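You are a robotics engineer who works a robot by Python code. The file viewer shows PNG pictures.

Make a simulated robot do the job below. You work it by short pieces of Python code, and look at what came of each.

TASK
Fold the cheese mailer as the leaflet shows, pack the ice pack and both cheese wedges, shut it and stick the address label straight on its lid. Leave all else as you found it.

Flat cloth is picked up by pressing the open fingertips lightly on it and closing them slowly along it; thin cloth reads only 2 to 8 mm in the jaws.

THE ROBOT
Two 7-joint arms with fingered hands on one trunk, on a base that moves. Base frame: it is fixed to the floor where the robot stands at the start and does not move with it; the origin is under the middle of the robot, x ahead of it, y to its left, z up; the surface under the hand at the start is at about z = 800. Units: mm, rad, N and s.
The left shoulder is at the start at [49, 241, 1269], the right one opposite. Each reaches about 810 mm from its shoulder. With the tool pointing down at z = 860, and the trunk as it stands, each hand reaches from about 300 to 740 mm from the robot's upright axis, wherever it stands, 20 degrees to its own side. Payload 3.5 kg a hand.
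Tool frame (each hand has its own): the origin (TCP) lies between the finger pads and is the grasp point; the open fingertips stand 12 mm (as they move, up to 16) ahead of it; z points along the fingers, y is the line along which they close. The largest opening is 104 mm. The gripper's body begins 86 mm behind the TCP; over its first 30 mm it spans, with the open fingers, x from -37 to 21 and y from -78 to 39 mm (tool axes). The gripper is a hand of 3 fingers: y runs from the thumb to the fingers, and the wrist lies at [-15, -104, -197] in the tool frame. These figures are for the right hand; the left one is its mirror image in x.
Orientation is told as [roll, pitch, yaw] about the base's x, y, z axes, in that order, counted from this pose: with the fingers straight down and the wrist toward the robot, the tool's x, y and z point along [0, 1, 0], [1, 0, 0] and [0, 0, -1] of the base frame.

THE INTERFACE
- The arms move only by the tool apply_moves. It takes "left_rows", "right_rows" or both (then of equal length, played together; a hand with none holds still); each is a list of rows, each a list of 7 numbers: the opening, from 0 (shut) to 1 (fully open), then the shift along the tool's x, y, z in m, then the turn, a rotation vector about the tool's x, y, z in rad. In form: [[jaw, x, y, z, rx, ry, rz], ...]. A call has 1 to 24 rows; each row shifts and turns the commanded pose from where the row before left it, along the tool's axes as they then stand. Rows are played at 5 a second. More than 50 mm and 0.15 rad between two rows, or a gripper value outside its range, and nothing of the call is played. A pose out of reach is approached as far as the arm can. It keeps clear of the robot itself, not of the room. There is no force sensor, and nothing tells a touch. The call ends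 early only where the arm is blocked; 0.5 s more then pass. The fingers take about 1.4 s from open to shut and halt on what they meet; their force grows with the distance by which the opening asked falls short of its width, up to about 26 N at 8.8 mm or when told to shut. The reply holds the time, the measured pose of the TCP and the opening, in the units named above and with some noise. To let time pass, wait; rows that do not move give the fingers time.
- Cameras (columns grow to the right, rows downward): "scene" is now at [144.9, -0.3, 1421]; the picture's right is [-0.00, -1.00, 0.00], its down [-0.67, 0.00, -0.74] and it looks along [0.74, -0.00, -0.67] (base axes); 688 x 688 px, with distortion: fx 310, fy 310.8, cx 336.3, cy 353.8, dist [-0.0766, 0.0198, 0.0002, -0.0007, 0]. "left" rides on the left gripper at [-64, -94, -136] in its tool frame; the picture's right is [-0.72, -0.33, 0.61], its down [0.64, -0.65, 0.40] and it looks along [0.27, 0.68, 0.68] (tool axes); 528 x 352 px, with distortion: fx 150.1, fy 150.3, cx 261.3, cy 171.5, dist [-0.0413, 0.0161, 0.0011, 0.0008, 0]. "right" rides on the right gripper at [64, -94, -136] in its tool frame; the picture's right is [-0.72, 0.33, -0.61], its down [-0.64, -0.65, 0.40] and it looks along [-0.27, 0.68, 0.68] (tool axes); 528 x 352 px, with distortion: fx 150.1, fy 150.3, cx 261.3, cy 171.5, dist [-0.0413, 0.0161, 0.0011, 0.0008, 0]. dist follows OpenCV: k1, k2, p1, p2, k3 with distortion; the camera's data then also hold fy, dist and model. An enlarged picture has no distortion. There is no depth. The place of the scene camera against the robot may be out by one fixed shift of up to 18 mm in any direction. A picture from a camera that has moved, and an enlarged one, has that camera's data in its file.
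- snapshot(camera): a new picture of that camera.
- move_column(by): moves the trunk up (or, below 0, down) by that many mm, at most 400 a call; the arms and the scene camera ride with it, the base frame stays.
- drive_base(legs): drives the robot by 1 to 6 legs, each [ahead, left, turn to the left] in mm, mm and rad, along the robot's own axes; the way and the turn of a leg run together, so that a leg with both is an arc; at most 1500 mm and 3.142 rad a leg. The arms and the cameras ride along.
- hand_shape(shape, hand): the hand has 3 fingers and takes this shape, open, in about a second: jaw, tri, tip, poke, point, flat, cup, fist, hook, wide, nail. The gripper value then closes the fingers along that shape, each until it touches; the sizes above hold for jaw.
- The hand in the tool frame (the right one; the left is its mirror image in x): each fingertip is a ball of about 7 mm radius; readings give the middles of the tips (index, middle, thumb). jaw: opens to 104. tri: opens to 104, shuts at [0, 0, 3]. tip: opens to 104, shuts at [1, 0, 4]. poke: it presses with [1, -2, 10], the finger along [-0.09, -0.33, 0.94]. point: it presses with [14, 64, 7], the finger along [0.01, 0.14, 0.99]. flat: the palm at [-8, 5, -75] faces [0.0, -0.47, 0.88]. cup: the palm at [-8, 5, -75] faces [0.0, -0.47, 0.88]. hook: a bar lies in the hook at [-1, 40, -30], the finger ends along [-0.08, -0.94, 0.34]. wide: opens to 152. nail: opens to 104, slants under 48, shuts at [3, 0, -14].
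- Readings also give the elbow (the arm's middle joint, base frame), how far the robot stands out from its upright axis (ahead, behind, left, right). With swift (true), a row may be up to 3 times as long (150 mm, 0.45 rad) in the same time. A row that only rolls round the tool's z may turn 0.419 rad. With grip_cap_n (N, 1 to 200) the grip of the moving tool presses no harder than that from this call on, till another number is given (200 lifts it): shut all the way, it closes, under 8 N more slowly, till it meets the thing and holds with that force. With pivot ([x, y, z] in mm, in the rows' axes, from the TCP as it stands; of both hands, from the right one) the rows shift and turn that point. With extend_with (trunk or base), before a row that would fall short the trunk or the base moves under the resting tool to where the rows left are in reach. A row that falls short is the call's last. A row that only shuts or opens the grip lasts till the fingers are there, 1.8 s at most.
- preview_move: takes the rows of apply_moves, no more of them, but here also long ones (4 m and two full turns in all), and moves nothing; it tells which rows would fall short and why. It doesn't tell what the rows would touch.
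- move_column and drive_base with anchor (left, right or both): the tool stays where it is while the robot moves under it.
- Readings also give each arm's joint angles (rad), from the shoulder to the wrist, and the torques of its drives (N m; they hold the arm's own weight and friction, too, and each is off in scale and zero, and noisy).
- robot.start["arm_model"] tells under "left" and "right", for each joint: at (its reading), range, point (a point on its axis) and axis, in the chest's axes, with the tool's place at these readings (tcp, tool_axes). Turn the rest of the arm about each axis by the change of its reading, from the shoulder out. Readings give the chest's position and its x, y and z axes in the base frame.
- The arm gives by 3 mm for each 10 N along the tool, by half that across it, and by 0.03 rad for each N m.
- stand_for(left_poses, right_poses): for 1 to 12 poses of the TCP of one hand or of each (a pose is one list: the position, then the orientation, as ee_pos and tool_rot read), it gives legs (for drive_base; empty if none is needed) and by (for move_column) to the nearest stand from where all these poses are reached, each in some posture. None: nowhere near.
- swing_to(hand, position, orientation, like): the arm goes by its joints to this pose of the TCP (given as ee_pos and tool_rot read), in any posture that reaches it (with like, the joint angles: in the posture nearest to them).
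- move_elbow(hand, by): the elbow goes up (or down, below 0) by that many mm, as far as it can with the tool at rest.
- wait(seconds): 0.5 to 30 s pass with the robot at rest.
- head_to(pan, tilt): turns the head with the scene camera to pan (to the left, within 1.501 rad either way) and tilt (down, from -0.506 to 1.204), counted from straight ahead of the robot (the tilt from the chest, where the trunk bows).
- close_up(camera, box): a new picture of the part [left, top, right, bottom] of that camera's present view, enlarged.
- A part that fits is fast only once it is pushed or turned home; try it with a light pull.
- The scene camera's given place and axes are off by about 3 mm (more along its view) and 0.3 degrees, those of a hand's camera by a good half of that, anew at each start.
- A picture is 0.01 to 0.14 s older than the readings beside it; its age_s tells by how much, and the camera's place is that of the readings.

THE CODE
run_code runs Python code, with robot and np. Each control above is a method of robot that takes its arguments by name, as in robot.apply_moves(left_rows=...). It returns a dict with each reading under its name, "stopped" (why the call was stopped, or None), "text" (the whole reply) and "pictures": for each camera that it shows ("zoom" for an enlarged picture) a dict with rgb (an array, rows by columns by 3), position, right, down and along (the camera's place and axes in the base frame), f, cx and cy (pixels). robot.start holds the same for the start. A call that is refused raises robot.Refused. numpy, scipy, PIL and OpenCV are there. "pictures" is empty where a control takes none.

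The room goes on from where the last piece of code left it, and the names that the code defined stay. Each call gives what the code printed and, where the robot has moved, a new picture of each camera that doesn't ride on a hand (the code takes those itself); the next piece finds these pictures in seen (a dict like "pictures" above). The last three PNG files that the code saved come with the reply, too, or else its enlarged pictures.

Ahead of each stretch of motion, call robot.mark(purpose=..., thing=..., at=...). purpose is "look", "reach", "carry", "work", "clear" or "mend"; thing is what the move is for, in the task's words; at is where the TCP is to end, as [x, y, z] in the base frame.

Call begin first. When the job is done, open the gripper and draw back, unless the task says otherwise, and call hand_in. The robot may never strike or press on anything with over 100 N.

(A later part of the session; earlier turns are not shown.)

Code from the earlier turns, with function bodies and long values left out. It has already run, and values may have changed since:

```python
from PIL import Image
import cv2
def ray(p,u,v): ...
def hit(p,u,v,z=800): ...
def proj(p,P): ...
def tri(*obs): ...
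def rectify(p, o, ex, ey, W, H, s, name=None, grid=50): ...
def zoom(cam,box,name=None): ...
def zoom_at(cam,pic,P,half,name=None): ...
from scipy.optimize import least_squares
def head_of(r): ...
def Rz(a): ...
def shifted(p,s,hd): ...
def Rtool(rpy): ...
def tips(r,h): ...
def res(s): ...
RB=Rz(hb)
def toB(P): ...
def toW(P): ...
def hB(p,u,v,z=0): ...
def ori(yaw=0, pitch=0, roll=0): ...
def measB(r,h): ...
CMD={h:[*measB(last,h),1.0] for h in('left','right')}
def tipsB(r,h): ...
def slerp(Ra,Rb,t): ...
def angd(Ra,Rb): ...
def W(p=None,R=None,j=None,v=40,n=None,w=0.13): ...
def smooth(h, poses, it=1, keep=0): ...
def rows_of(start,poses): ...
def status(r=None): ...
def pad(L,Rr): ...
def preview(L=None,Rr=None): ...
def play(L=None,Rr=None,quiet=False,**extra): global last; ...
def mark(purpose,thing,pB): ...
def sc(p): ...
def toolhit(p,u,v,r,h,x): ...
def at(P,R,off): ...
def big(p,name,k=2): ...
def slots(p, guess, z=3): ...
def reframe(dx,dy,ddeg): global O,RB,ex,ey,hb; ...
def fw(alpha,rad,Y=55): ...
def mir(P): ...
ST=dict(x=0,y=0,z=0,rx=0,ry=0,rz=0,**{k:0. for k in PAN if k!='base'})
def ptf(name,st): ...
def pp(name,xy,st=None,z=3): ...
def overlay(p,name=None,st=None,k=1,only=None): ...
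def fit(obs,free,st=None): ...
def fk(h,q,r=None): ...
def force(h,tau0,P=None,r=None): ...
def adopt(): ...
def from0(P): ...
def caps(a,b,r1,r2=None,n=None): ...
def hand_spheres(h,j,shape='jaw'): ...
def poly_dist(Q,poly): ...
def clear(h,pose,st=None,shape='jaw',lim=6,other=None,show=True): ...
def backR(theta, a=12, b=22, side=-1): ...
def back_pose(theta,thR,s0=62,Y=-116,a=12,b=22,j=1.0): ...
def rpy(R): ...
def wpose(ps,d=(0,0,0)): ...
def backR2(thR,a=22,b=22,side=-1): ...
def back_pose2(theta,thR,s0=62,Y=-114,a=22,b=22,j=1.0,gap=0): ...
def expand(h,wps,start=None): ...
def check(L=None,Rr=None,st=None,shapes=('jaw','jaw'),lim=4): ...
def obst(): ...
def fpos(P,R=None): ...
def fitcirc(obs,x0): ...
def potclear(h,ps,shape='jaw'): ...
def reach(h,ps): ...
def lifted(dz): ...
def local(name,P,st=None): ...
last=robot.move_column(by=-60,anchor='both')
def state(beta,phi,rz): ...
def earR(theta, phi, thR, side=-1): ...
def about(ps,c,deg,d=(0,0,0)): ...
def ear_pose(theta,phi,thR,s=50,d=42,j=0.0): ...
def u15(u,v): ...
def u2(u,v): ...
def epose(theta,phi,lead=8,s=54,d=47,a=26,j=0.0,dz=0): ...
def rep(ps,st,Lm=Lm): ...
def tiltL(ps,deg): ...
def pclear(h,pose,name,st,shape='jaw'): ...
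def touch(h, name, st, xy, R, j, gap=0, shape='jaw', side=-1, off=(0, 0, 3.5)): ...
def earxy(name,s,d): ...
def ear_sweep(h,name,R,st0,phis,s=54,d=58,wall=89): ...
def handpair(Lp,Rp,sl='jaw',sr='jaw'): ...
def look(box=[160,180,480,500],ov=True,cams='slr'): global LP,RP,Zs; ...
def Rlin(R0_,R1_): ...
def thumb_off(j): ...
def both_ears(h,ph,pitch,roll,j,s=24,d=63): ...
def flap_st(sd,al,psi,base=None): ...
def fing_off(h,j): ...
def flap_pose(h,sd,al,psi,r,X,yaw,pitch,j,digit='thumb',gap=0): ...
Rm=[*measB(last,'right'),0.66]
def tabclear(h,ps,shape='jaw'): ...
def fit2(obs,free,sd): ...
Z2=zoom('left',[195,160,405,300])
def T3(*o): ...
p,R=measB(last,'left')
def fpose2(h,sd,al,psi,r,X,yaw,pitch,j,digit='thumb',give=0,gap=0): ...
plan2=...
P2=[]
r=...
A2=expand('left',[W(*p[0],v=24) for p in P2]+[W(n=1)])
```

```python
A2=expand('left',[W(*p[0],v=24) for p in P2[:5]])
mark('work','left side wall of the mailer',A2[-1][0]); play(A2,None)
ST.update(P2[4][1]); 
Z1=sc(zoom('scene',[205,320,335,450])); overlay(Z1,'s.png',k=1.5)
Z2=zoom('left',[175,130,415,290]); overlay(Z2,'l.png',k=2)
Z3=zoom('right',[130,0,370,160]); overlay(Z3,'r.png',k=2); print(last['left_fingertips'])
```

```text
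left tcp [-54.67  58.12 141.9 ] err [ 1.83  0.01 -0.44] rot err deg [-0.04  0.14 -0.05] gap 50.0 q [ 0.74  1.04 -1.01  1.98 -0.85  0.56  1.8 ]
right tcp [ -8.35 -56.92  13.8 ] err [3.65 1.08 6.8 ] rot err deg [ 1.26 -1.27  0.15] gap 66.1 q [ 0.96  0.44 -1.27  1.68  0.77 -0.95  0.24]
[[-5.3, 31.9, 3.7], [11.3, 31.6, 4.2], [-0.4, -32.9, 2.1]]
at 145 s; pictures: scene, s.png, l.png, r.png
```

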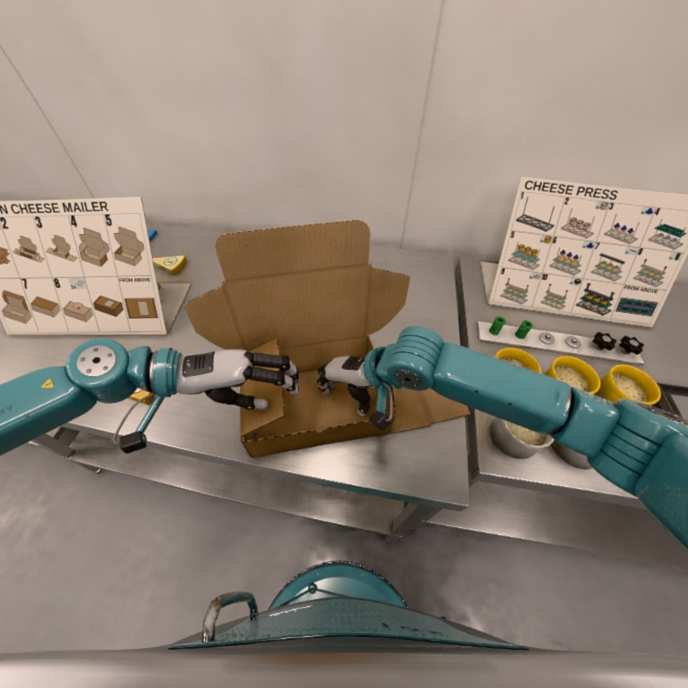

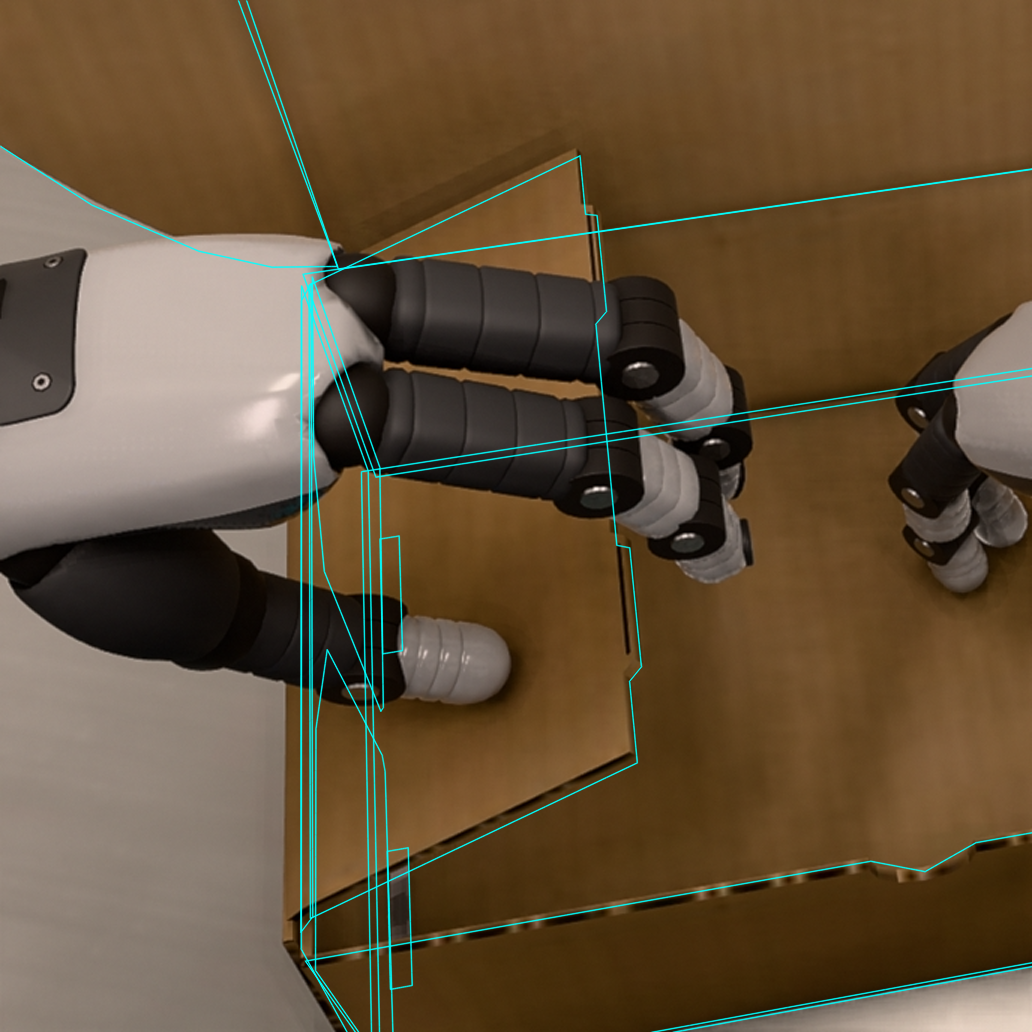

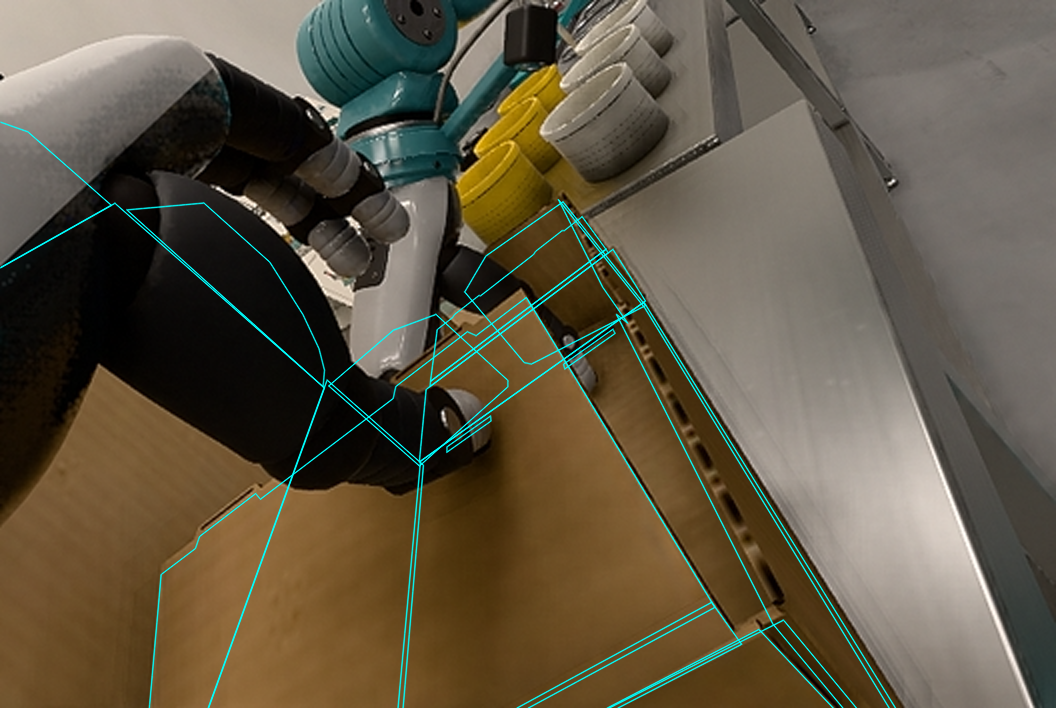

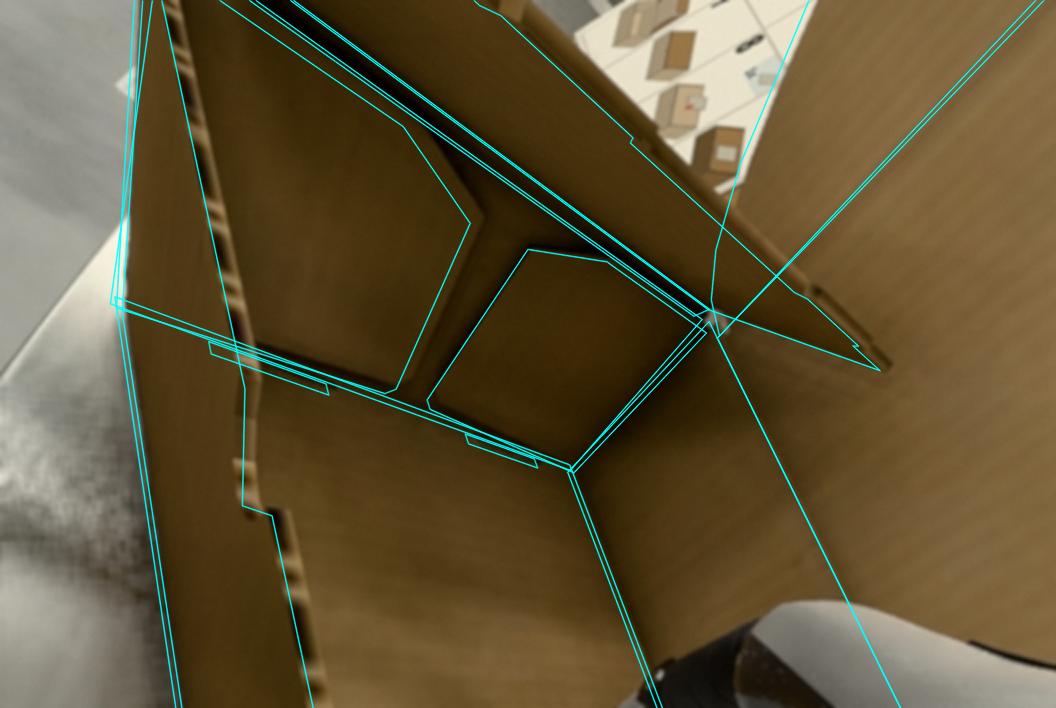

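```python
def roll_poses(h,sd,X,yaw,r0=47):
    sg=1 if sd=='L' else -1; out=[]
    for al,psi,pt in [(91,81,24),(91,82,16),(91,83,8),(91,84,0)]:
        st=flap_st(sd,al,psi); out.append((touch(h,'in'+sd,st,(X,sg*(217+r0)),ori(yaw,pt),0.0,off=thumb_off(0)),st))
    for al,psi,r,pt,j in [(91,85,r0+15,-6,0.12),(91,86,r0+15,-8,0.3),(91,88,r0+15,-8,0.48),(91,90,r0+15,-7,0.64),(91,93,r0+14,-2,0.7)]:
        out.append(fpose2(h,sd,al,psi,r,X+2.5*(1 if h=='left' else -1)*(1 if yaw<0 else -1),yaw,pt,j,'fingers'))
    return out
def pinch_pose(h,sd,psi,r,zt,X,yaw,gapT=0,lead=0):
    # fingers on the inner panel at r, thumb on the outer wall's outside at height zt
    sg=1 if sd=='L' else -1; st=flap_st(sd,90,psi)
    Fp=pp('in'+sd,[(X,sg*(217+r),-7.0)],st); Tp=np.array([X+ST['x'],ST['y']+sg*(130.5+7.3+gapT),zt])
    d=Fp-Tp; span=np.hypot(d[1],d[2]); pt=np.rad2deg(np.arctan2(d[2],abs(d[1]))); j=max(0,(span-15-lead)/103)
    R=ori(yaw,pt); c=(Fp+Tp)/2; c[0]=X+ST['x']
    return [c-R@np.array([0,0,3.2]),R,j],st
P3=P2[5:]+roll_poses('left','L',-55,-90)
P4=[pinch_pose('left','L',*a,-55,-90,g,ld) for a,g,ld in [((100,60,66),5,0),((112,59,48),1,0),((124,58,40),0,2),((136,57,35),0,3),((148,56,32),0,4),((158,55,30),0,4),((168,55,29),0,5),((180,54,29),0,9)]]
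for ps,st in P3+P4: print(round(st['inL']*2),ps[0].round(),round(ps[2],2),reach('left',ps),{k:v for k,v in clear('left',ps,st,'jaw',5,Rm,False).items() if 'table' not in k})
A3=expand('left',[W(*p[0],v=24) for p in P3]); A4=expand('left',[W(*p[0],v=16) for p in P4],A3[-1]); t=preview(A3+A4,None)
```

```text
72 [-56.  60. 129.] 0.34 369 {'ttip-inL': 1.1, 'hands': 78.7}
77 [-56.  66. 119.] 0.16 371 {'ttip-inL': 0.8, 'hands': 82.7}
80 [-56.  73. 110.] 0.0 369 {'mtip-inL': 4.8, 'ttip-inL': 0.0, 'hands': 90.9}
81 [-56.  72. 108.] 0.0 358 {'mtip-inL': 3.0, 'ttip-inL': 0.0, 'itip-inL': 3.5, 'hands': 89.6}
82 [-56.  71. 107.] 0.0 350 {'mtip-inL': 1.2, 'ttip-inL': 0.0, 'itip-inL': 1.7, 'hands': 88.3}
83 [-56.  70. 106.] 0.0 346 {'mtip-inL': 0.0, 'ttip-inL': 0.7, 'itip-inL': 0.5, 'hands': 85.3}
84 [-56.  69. 105.] 0.0 347 {'mtip-inL': 0.0, 'ttip-inL': 2.5, 'itip-inL': 0.5, 'hands': 80.7}
85 [-56.  75. 106.] 0.12 348 {'mtip-inL': 0.0, 'itip-inL': 0.5, 'hands': 76.8}
86 [-57.  83. 106.] 0.3 347 {'mtip-inL': 0.0, 'itip-inL': 0.5, 'hands': 77.6}
88 [-57.  92. 105.] 0.48 345 {'mtip-inL': 0.0, 'itip-inL': 0.5, 'hands': 79.3}
90 [-57. 100. 104.] 0.64 343 {'mtip-inL': 0.0, 'itip-inL': 0.5, 'hands': 80.9}
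93 [-57. 104.  97.] 0.7 342 {'mtip-inL': 0.0, 'itip-inL': 0.5, 'hands': 83.5}
100 [-56. 104.  79.] 0.65 357 {'index-inL': 5.0, 'mtip-inL': -0.7, 'itip-inL': -0.3, 'hands': 88.4}
112 [-56. 103.  63.] 0.61 371 {'ttip-feL': 4.9, 'thumb-sideL': 2.9, 'ttip-sideL': 1.2, 'index-inL': 4.4, 'middle-inL': 4.7, 'mtip-inL': -0.6, 'itip-inL': -0.2, 'hands': 90.9}
124 [-56. 105.  53.] 0.52 374 {'thumb-feL': 4.5, 'ttip-feL': 2.9, 'thumb-sideL': 0.8, 'ttip-sideL': -0.8, 'index-inL': 3.2, 'middle-inL': 3.6, 'mtip-inL': -1.3, 'itip-inL': -1.0, 'hands': 95.1}
136 [-56. 108.  46.] 0.44 374 {'thumb-feL': 3.7, 'ttip-feL': 2.4, 'thumb-sideL': 0.0, 'ttip-sideL': -1.3, 'index-inL': 2.3, 'middle-inL': 2.8, 'mtip-inL': -1.7, 'itip-inL': -1.4, 'hands': 98.1}
148 [-56. 112.  40.] 0.33 372 {'thumb-feL': 2.8, 'ttip-feL': 1.8, 'thumb-sideL': -0.9, 'ttip-sideL': -1.8, 'index-inL': 1.5, 'middle-inL': 1.9, 'mtip-inL': -2.2, 'itip-inL': -2.0, 'hands': 101.0}
158 [-56. 116.  36.] 0.25 372 {'thumb-feL': 2.5, 'ttip-feL': 1.8, 'thumb-sideL': -1.1, 'ttip-sideL': -1.9, 'index-inL': 1.0, 'middle-inL': 1.5, 'mtip-inL': -2.1, 'itip-inL': -2.0, 'hands': 104.9}
168 [-56. 120.  33.] 0.15 369 {'thumb-feL': 1.6, 'ttip-feL': 1.2, 'thumb-sideL': -2.1, 'ttip-sideL': -2.5, 'thumb-topL': 5.0, 'index-inL': 0.3, 'middle-inL': 0.8, 'mtip-inL': -2.6, 'itip-inL': -2.5, 'hands': 108.3}
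180 [-56. 126.  32.] 0.0 366 {'mtip-feL': -1.3, 'itip-feL': -1.2, 'ttip-feL': -0.8, 'index-feL': 1.4, 'middle-feL': 1.8, 'thumb-feL': -0.9, 'thumb-sideL': -4.6, 'mtip-sideL': 2.5, 'ttip-sideL': -4.5, 'itip-sideL': 2.5, 'thumb-topL': 2.3, 'mtip-inL': -4.5, 'itip-inL': -4.5, 'ttip-inL': 2.5, 'index-inL': -1.9, 'middle-inL': -1.4, 'thumb-inL': 2.4, 'hands': 111.2}
26 rows: every row is in reach
left fingertips at the last pose, as now bent (base frame): [[679.0, -809.0, 826.0], [692.0, -798.0, 826.0], [639.0, -758.0, 829.0]]
at 145 s; pictures: scene
```

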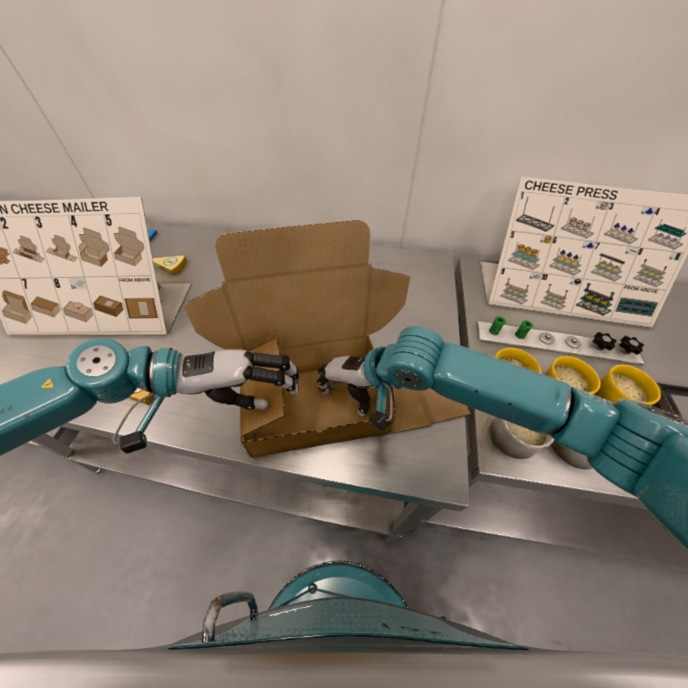

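```python
def resample(h,poses,start=None,v=24,w=0.125,dj=0.115):
    # even rows through the given poses, bounded in shift, turn and opening
    P=[start or CMD[h]]+[list(p) for p in poses]
    c=np.r_[0,np.cumsum([max(np.linalg.norm(b[0]-a[0])/v,angd(a[1],b[1])/w,abs(b[2]-a[2])/dj,1e-6) for a,b in zip(P,P[1:])])]
    n=int(np.ceil(c[-1]-1e-6)); out=[]
    for t in np.linspace(0,c[-1],n+1)[1:]:
        i=min(np.searchsorted(c,t-1e-9)-1,len(P)-2); f=(t-c[i])/(c[i+1]-c[i]); a,b=P[i],P[i+1]
        out.append([a[0]+(b[0]-a[0])*f,slerp(a[1],b[1],f),float(np.clip(a[2]+(b[2]-a[2])*f,0,1))])
    return out
A3=resample('left',[p[0] for p in P3]); print(len(A3),[round(p[2],2) for p in A3])
mark('work','left inner wall of the mailer',A3[-1][0]); play(A3,None,grip_cap_n=22)
ST.update(P3[-1][1])
def lookL():
    global Z1,Z2,Z3
    Z1=sc(zoom('scene',[205,340,335,470])); overlay(Z1,'s.png',k=1.5)
    Z2=zoom('left',[175,130,415,290]); overlay(Z2,'l.png',k=2)
    Z3=zoom('right',[130,0,370,160]); overlay(Z3,'r.png',k=2); print(last['left_fingertips'])
lookL()
```

```text
15 [0.37, 0.25, 0.14, 0.02, 0.0, 0.0, 0.0, 0.0, 0.03, 0.15, 0.26, 0.38, 0.49, 0.61, 0.7]
left tcp [-56.26 105.47  97.  ] err [0.24 1.12 0.03] rot err deg [-0.05  0.23 -0.11] gap 71.6 q [ 1.25  0.98 -1.43  2.08 -1.69  0.91  2.77]
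right tcp [ -8.49 -56.92  13.8 ] err [3.51 1.08 6.8 ] rot err deg [ 1.18 -1.18  0.15] gap 66.5 q [ 0.96  0.44 -1.27  1.68  0.77 -0.95  0.24]
[[-5.0, 49.4, 3.0], [11.0, 42.7, 4.1], [0.2, -42.2, 3.3]]
at 148 s; pictures: scene, s.png, l.png, r.png
```

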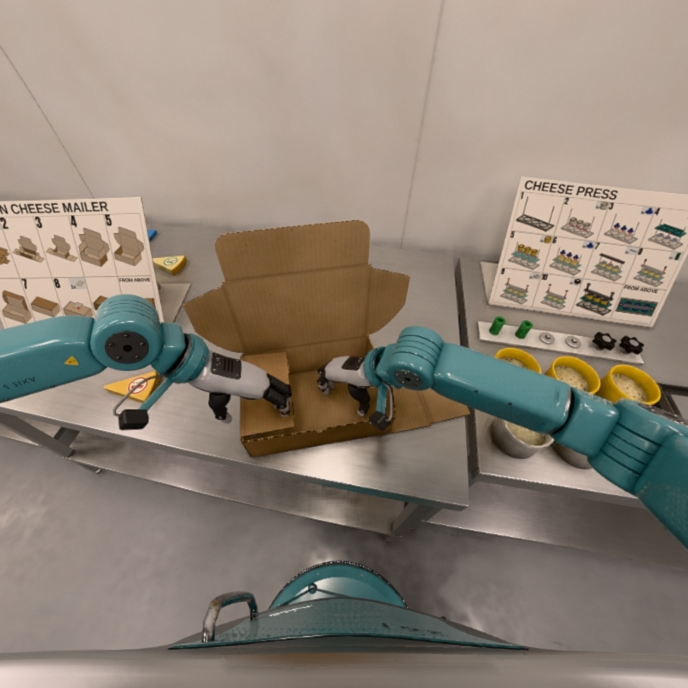

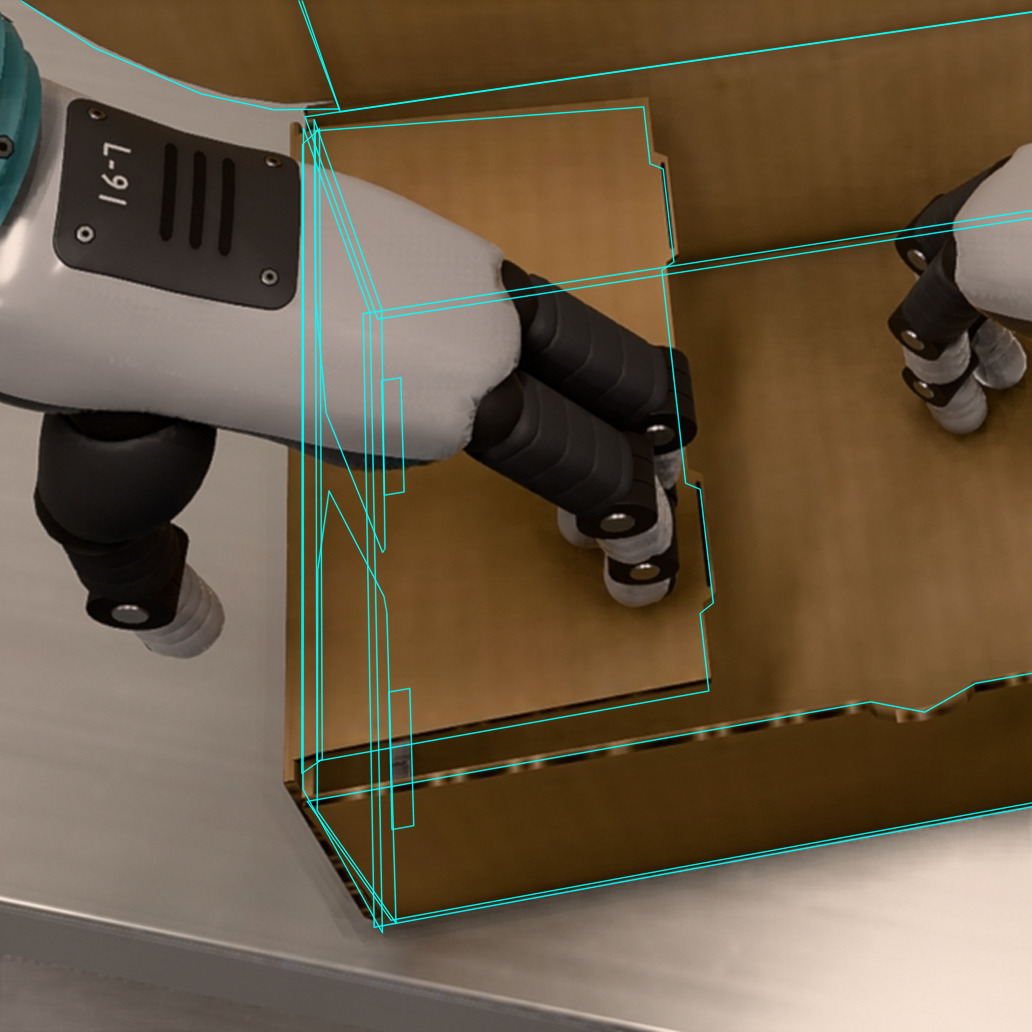

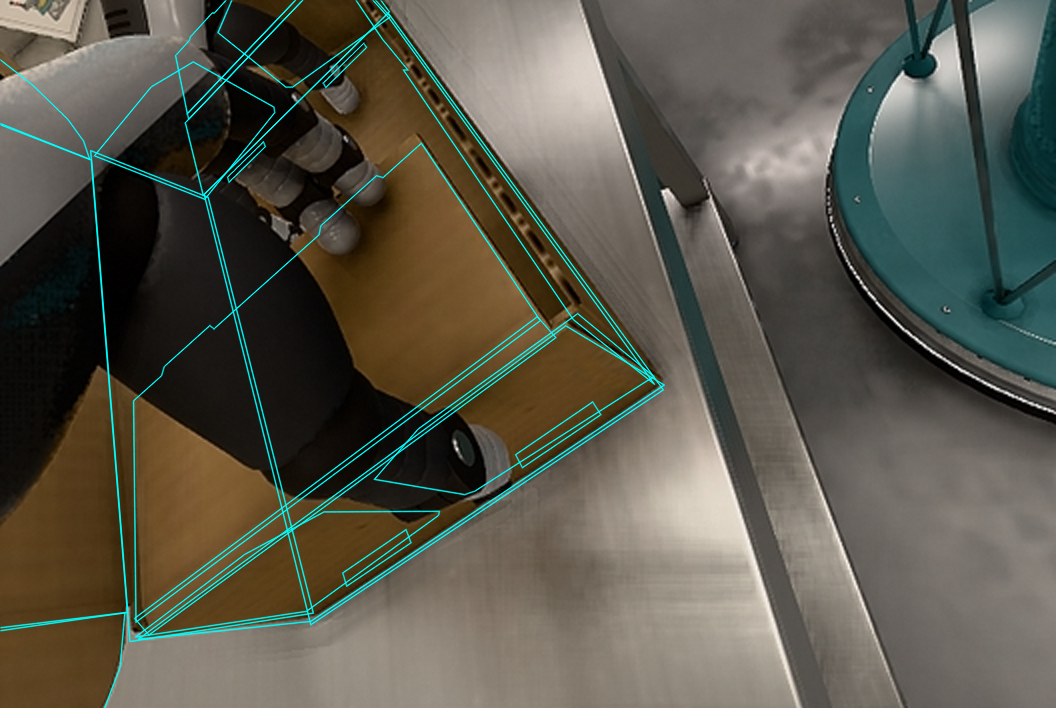

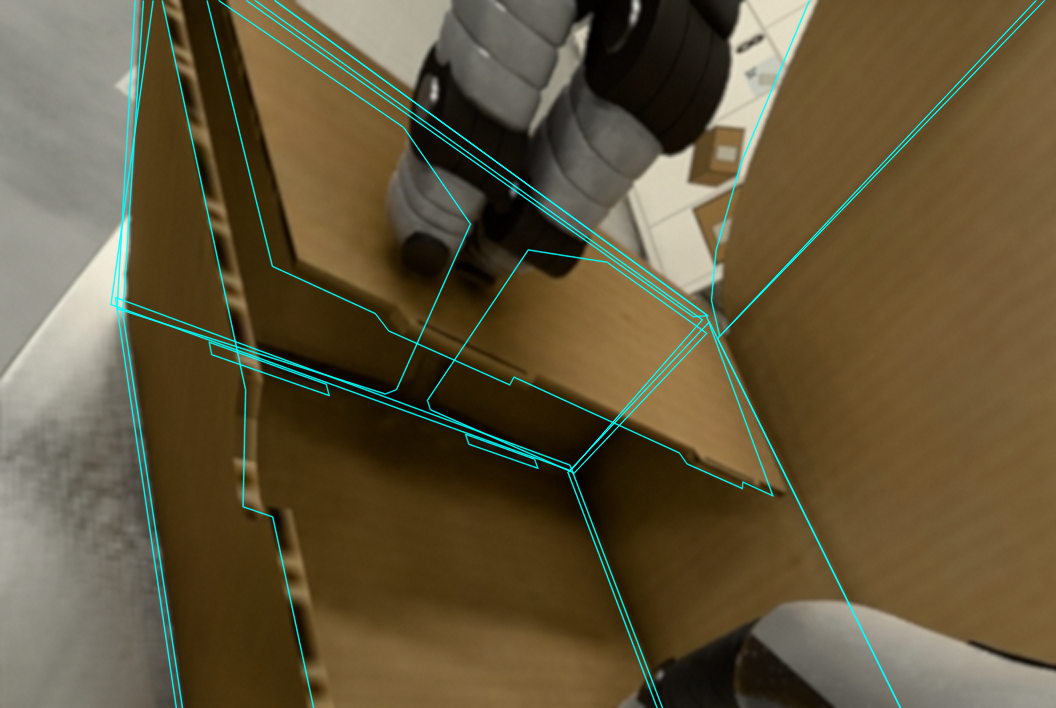

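```python
A4=resample('left',[p[0] for p in P4[:6]],v=14); print(len(A4))
t=preview(A4,None)
if 'every row is in reach' in t:
    mark('work','left inner wall of the mailer',A4[-1][0]); play(A4,None)
    ST.update(P4[5][1]); lookL()
```

```text
7
7 rows: every row is in reach
left fingertips at the last pose, as now bent (base frame): [[698.0, -828.0, 839.0], [706.0, -813.0, 837.0], [639.0, -758.0, 827.0]]
left tcp [-55.36 114.49  35.6 ] err [ 1.14 -1.67 -0.58] rot err deg [ 0.09  0.23 -0.09] gap 46.3 q [ 1.04  1.03 -1.43  1.95 -1.52  0.63  2.4 ]
right tcp [ -8.49 -56.92  13.8 ] err [3.51 1.08 6.8 ] rot err deg [ 1.26 -1.27  0.15] gap 66.5 q [ 0.96  0.44 -1.27  1.68  0.77 -0.95  0.24]
[[-5.8, 31.5, 3.7], [11.1, 32.2, 3.5], [-0.2, -27.4, 3.2]]
at 151 s; pictures: scene, s.png, l.png, r.png
```

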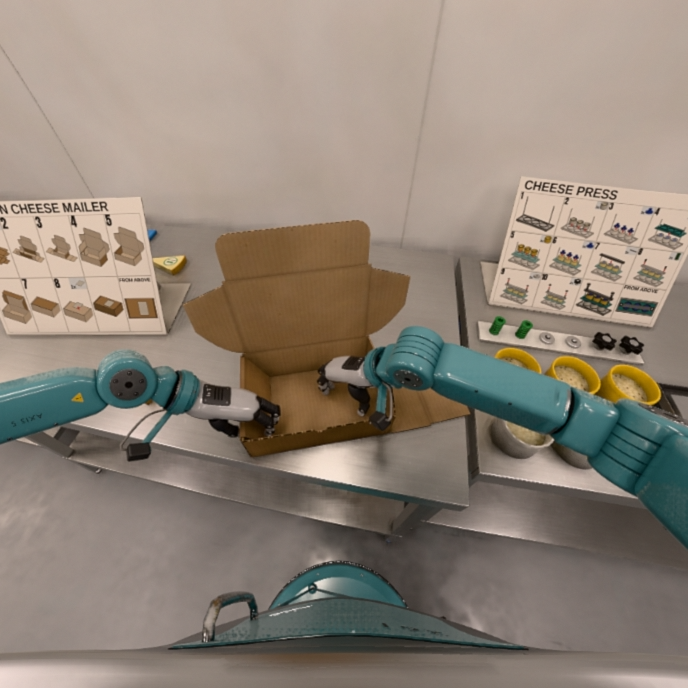

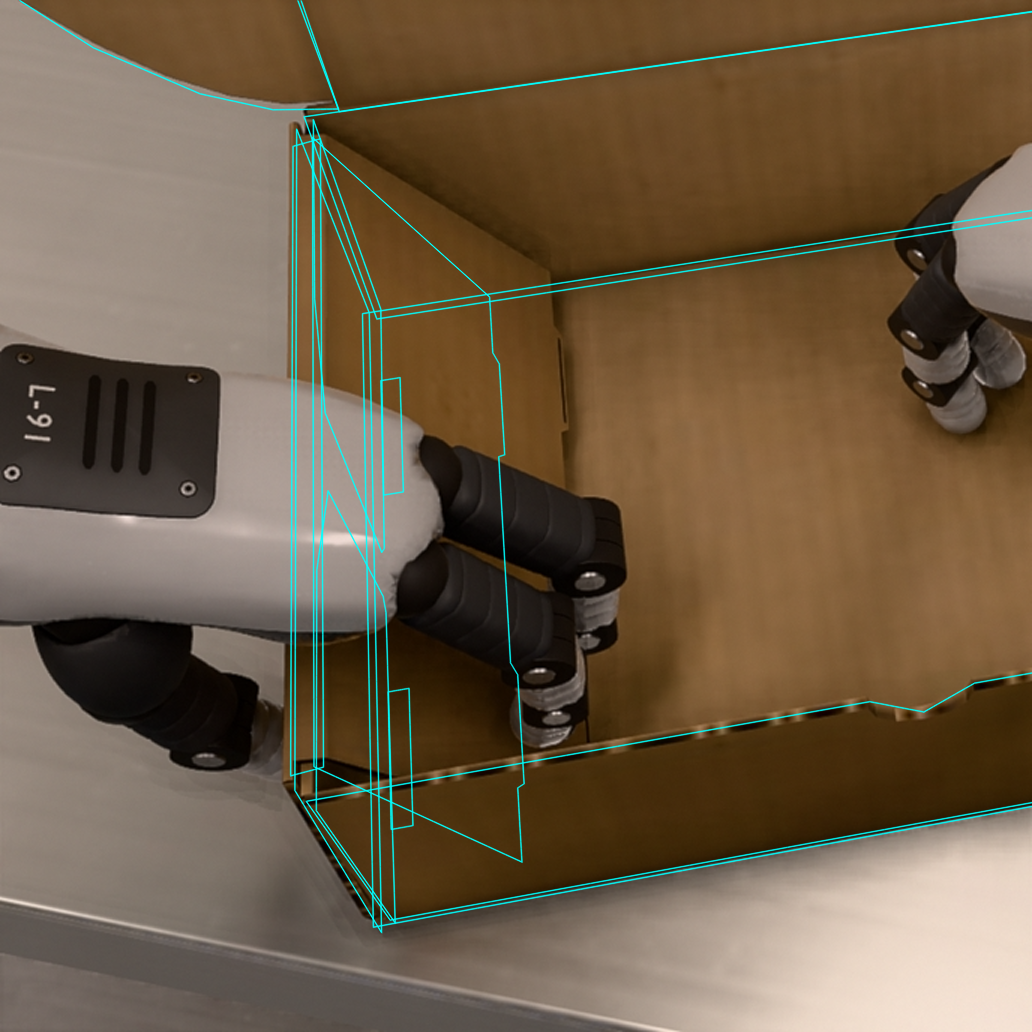

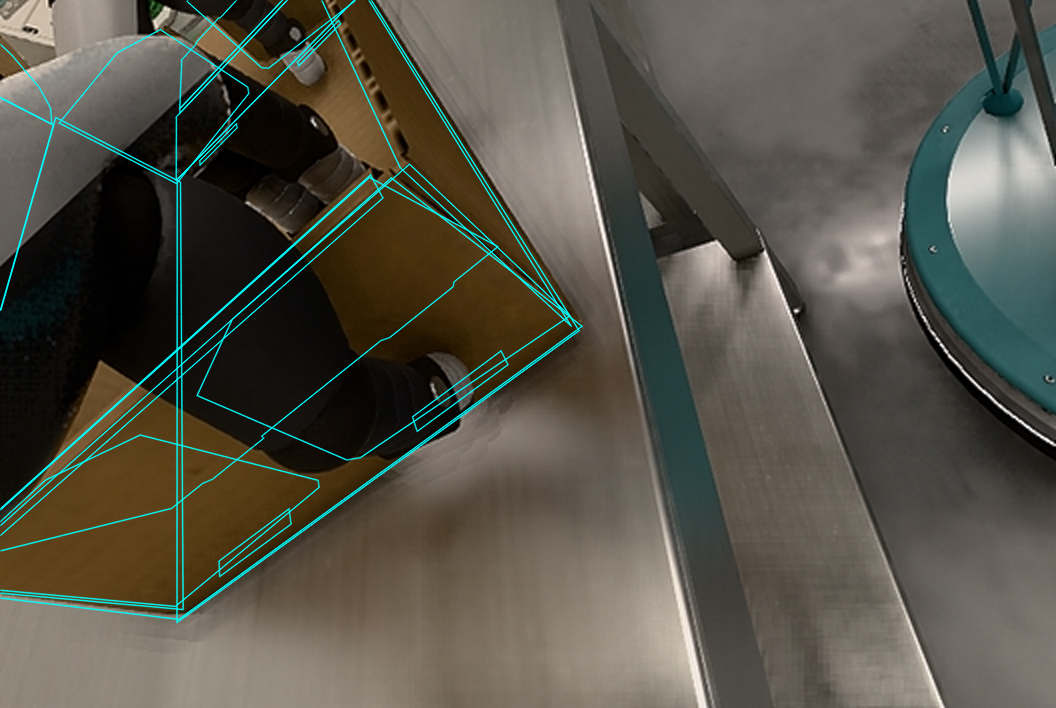

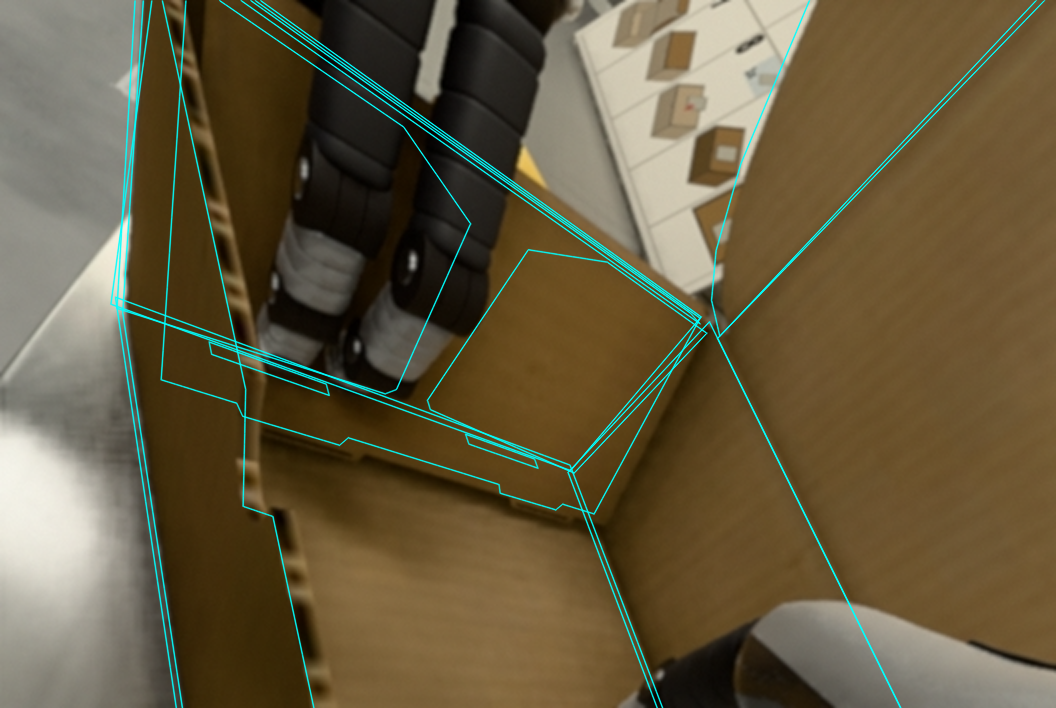

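```python
ps=P4[6][0]
A5=expand('left',[W(ps[0]+[0,-2,0],ps[1],0.1,n=2),W(j=0.0,n=1)])
mark('work','left inner wall of the mailer',A5[-1][0]); play(A5,None,grip_cap_n=200)
ST.update(topL=85,inL=85); lookL()
```

```text
left tcp [-54.75 117.34  34.5 ] err [ 1.75 -0.9   1.21] rot err deg [-0.24  0.11  0.11] gap 23.7 q [ 1.08  1.02 -1.45  1.96 -1.63  0.69  2.52]
right tcp [ -8.49 -56.92  13.8 ] err [3.51 1.08 6.8 ] rot err deg [ 1.26 -1.27  0.15] gap 66.6 q [ 0.96  0.44 -1.27  1.68  0.77 -0.95  0.24]
[[-6.5, 17.4, 2.9], [10.9, 17.6, 3.2], [-0.8, -17.6, 1.8]]
at 153 s; pictures: scene, s.png, l.png, r.png
```

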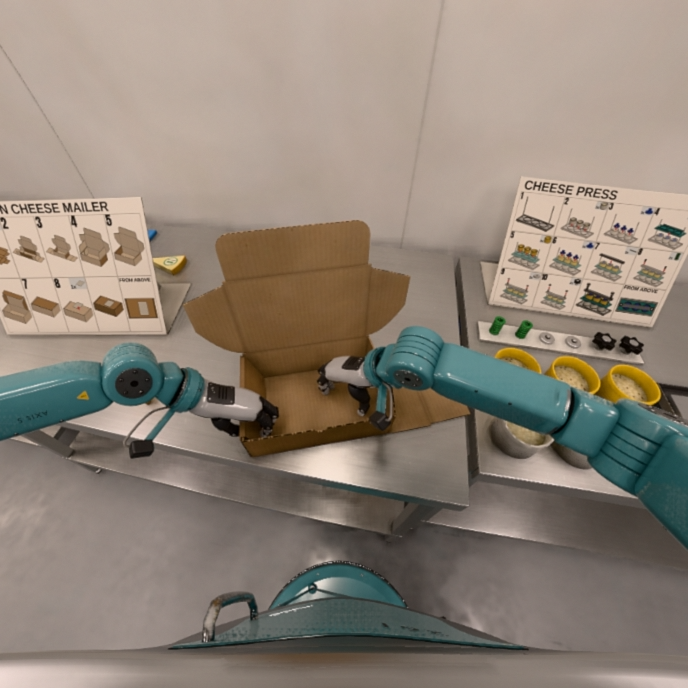

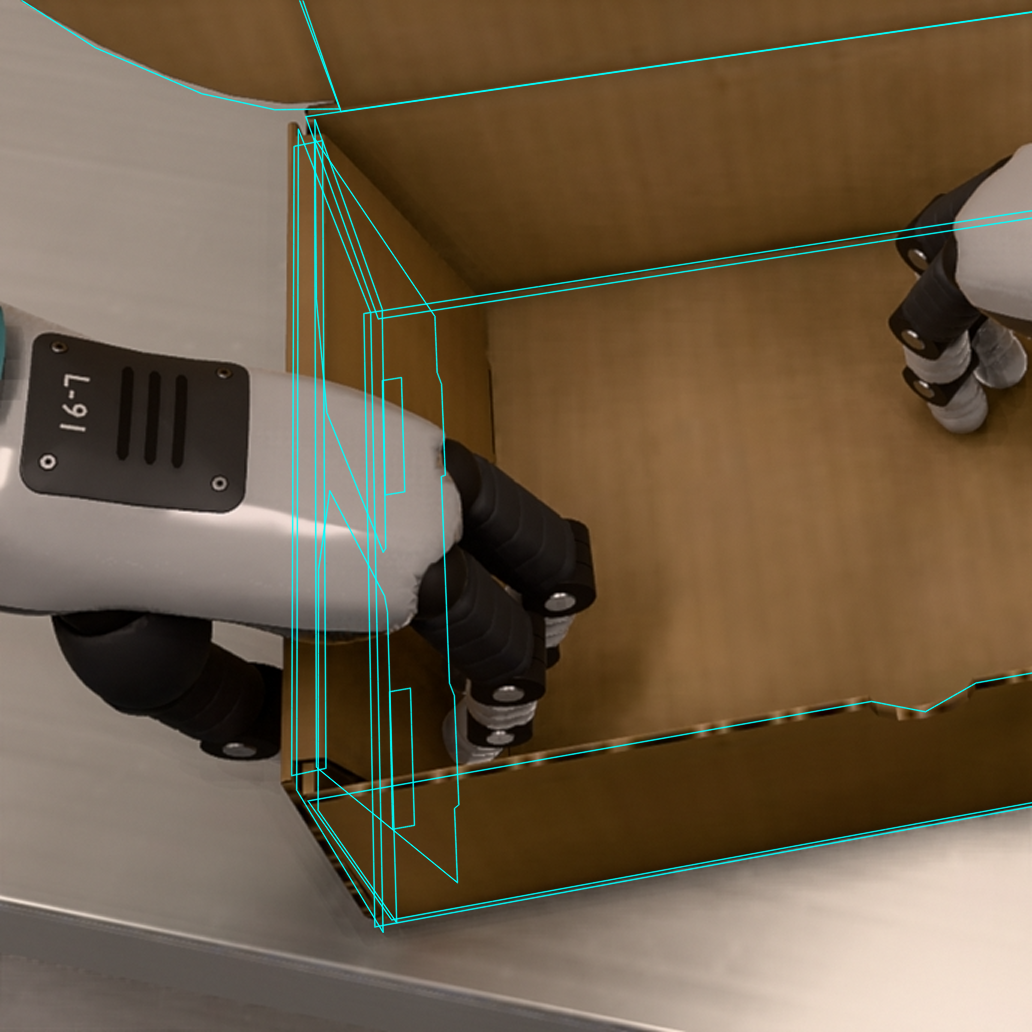

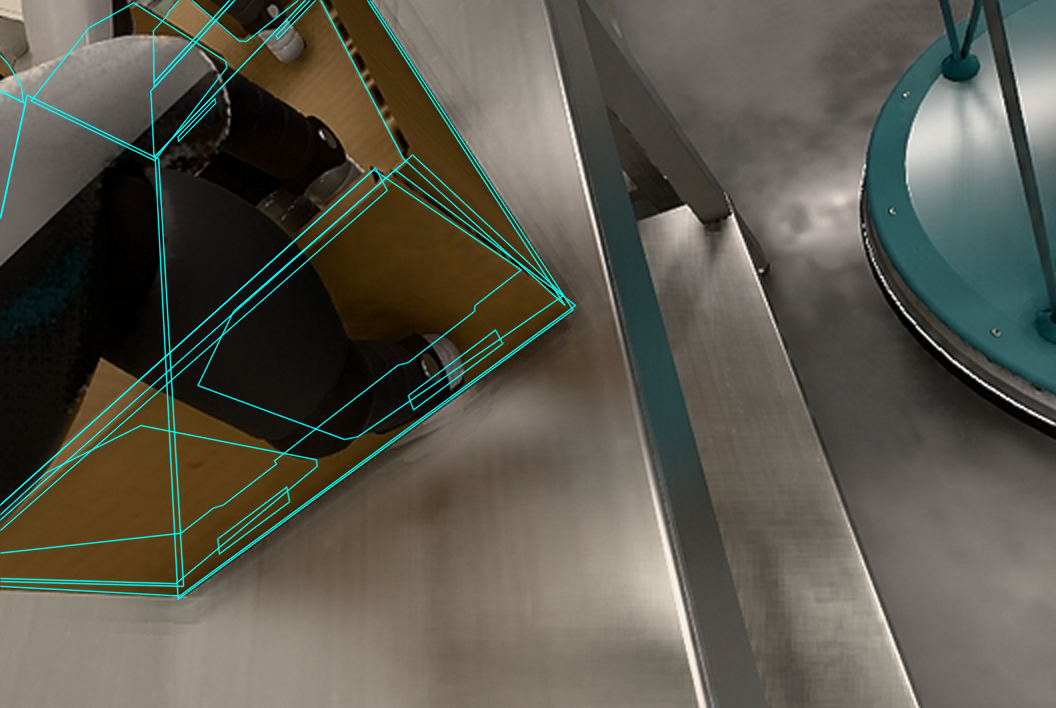

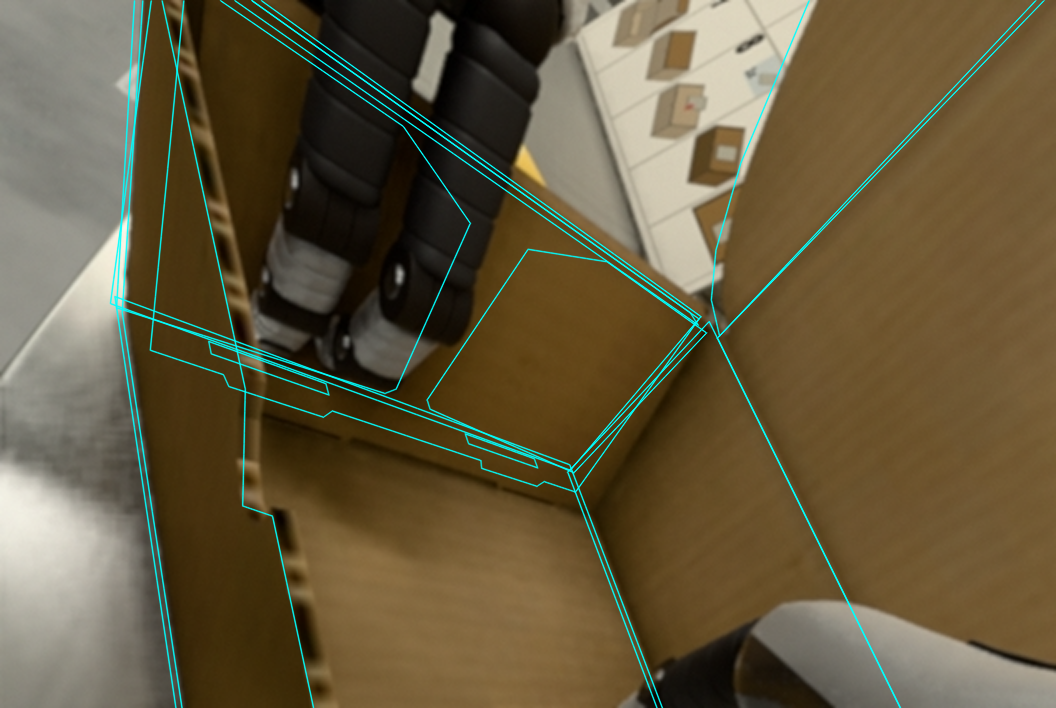

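```python
A5=expand('left',[W(CMD['left'][0]+[0,3,0],None,0.0,n=2),W(n=3)])
play(A5,None)
Z3=zoom('right',[180,60,285,130]); big(Z3,'r.png',2)
Z1=sc(zoom('scene',[230,345,300,415])); big(Z1,'s.png',1.5); print(last['left_fingertips'])
```

```text
left tcp [-54.1 119.2  33.8] err [ 2.4  -2.04  0.51] rot err deg [-0.29  0.06  0.05] gap 20.6 q [ 1.07  1.02 -1.45  1.96 -1.62  0.69  2.51]
right tcp [ -8.49 -56.92  13.8 ] err [3.51 1.08 6.8 ] rot err deg [ 1.26 -1.27  0.15] gap 66.6 q [ 0.96  0.44 -1.27  1.68  0.77 -0.95  0.24]
[[-4.4, 18.5, 4.1], [10.9, 17.6, 3.2], [0.2, -16.7, 1.9]]
at 154 s; pictures: scene, r.png, s.png
```

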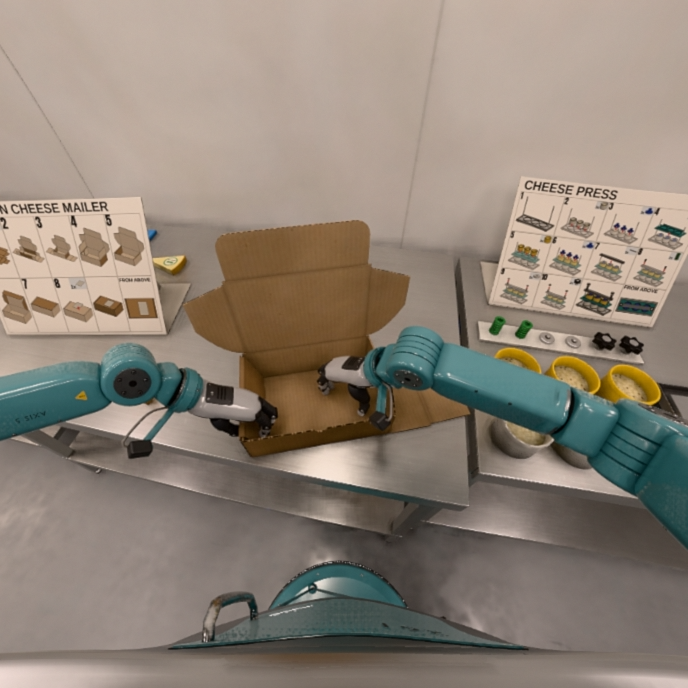

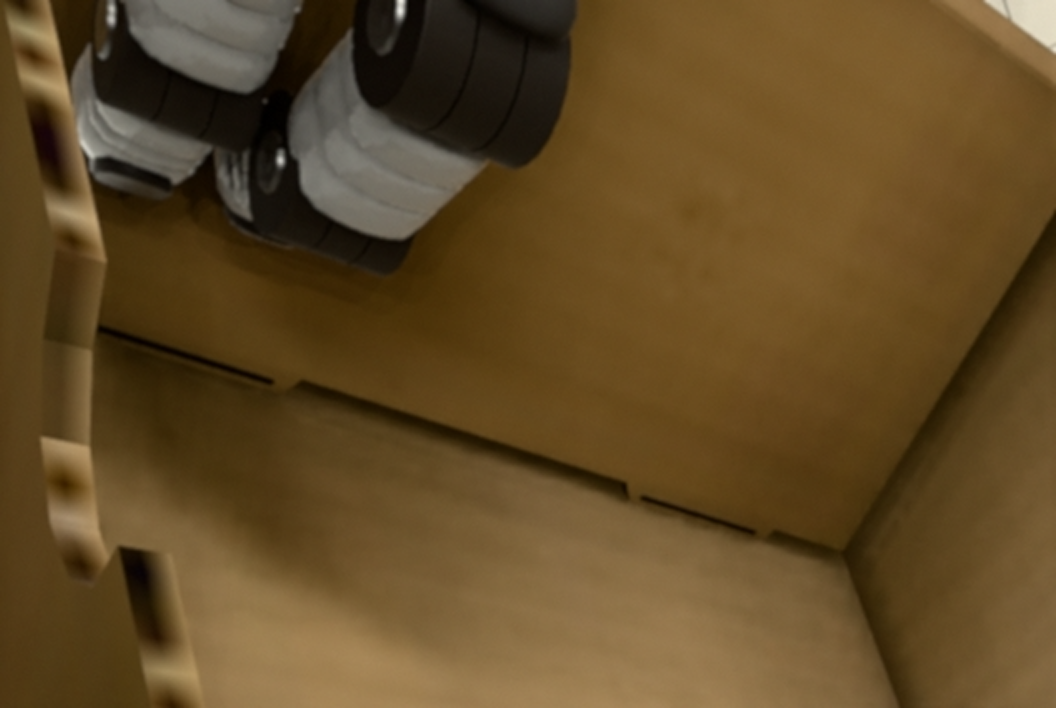

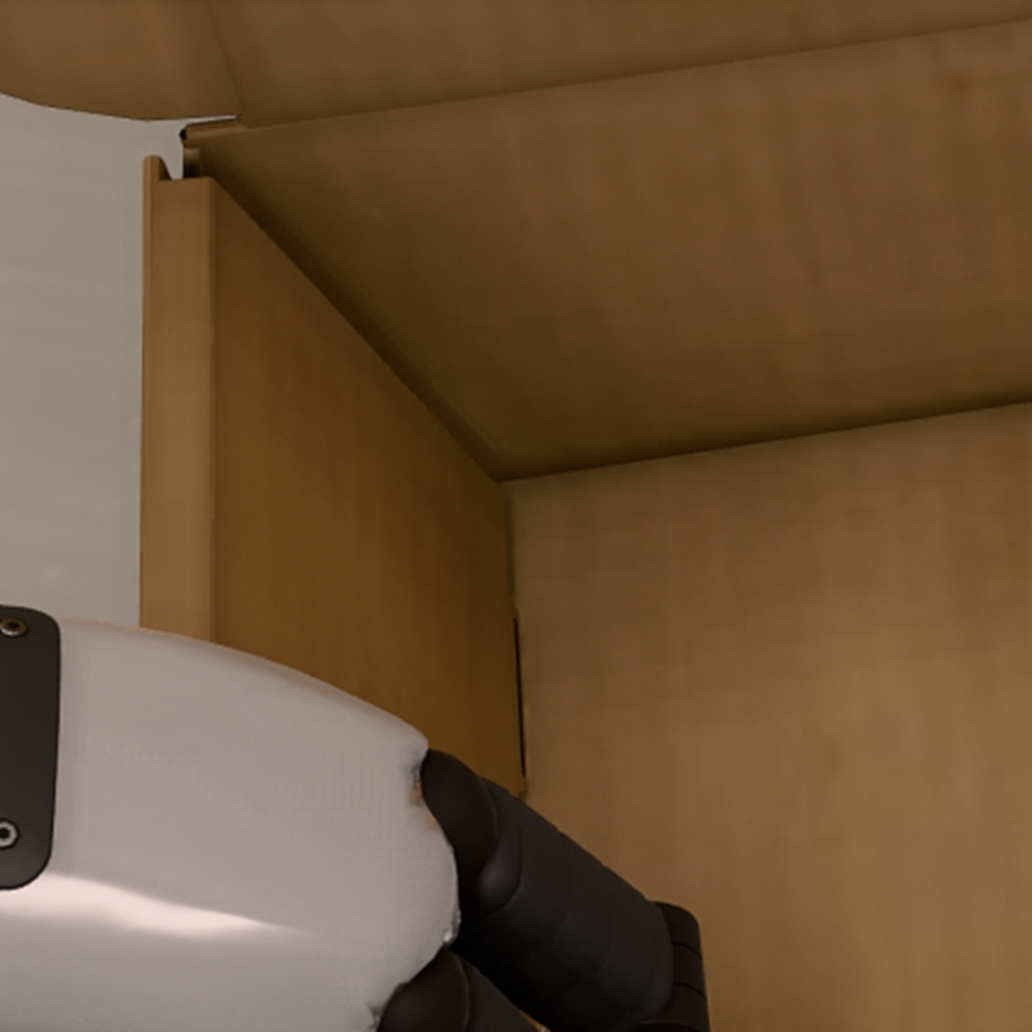

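```python
def inner_angle(Z,uv,sd='L',X=79):
    sg=1 if sd=='L' else -1
    def res(x):
        s=dict(ST); s['side'+sd]=90; s['top'+sd]=90; s['in'+sd]=x[0]; o,d=ray(Z,*uv); w=toW(pp('in'+sd,(X,sg*296,0),s))-o; return w-d*(w@d)
    f=least_squares(res,[70]); return round(90+f.x[0],1),np.linalg.norm(f.fun).round(1)
print(inner_angle(Z1,u15(503,482)), inner_angle(Z3,u2(845,549)))
for i in range(2):
    last=robot.wait(seconds=0.7); print(last['left_finger_gap'],last['left_fingertips'])
Z2=zoom('left',[204,140,354,240]); im=cv2.resize(Z2['rgb'],None,fx=2,fy=2,interpolation=cv2.INTER_CUBIC); T=tips(last,'left')
for q,t in zip((proj(Z2,T)+.5)*2,T):
    dep=(t-Z2['position'])@Z2['along']; cv2.circle(im,(int(q[0]),int(q[1])),int(7*Z2['f']*2/dep),(0,255,255),1)
Image.fromarray(im).save('l.png')
Z3=zoom('right',[180,60,285,130]); big(Z3,'r.png',2); print(tipsB(last,'left').round(1))
```

```text
(np.float64(162.8), np.float64(1.8)) (np.float64(162.2), np.float64(2.0))
20.6 [[-4.4, 18.5, 4.1], [10.9, 17.6, 3.2], [0.2, -14.9, 2.0]]
20.6 [[-4.4, 18.5, 4.1], [10.9, 17.6, 3.2], [0.2, -14.9, 2.0]]
[[-58.5 100.6  31. ]
 [-43.2 101.6  31.8]
 [-53.9 134.1  30.8]]
at 155 s; pictures: scene, l.png, r.png
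```

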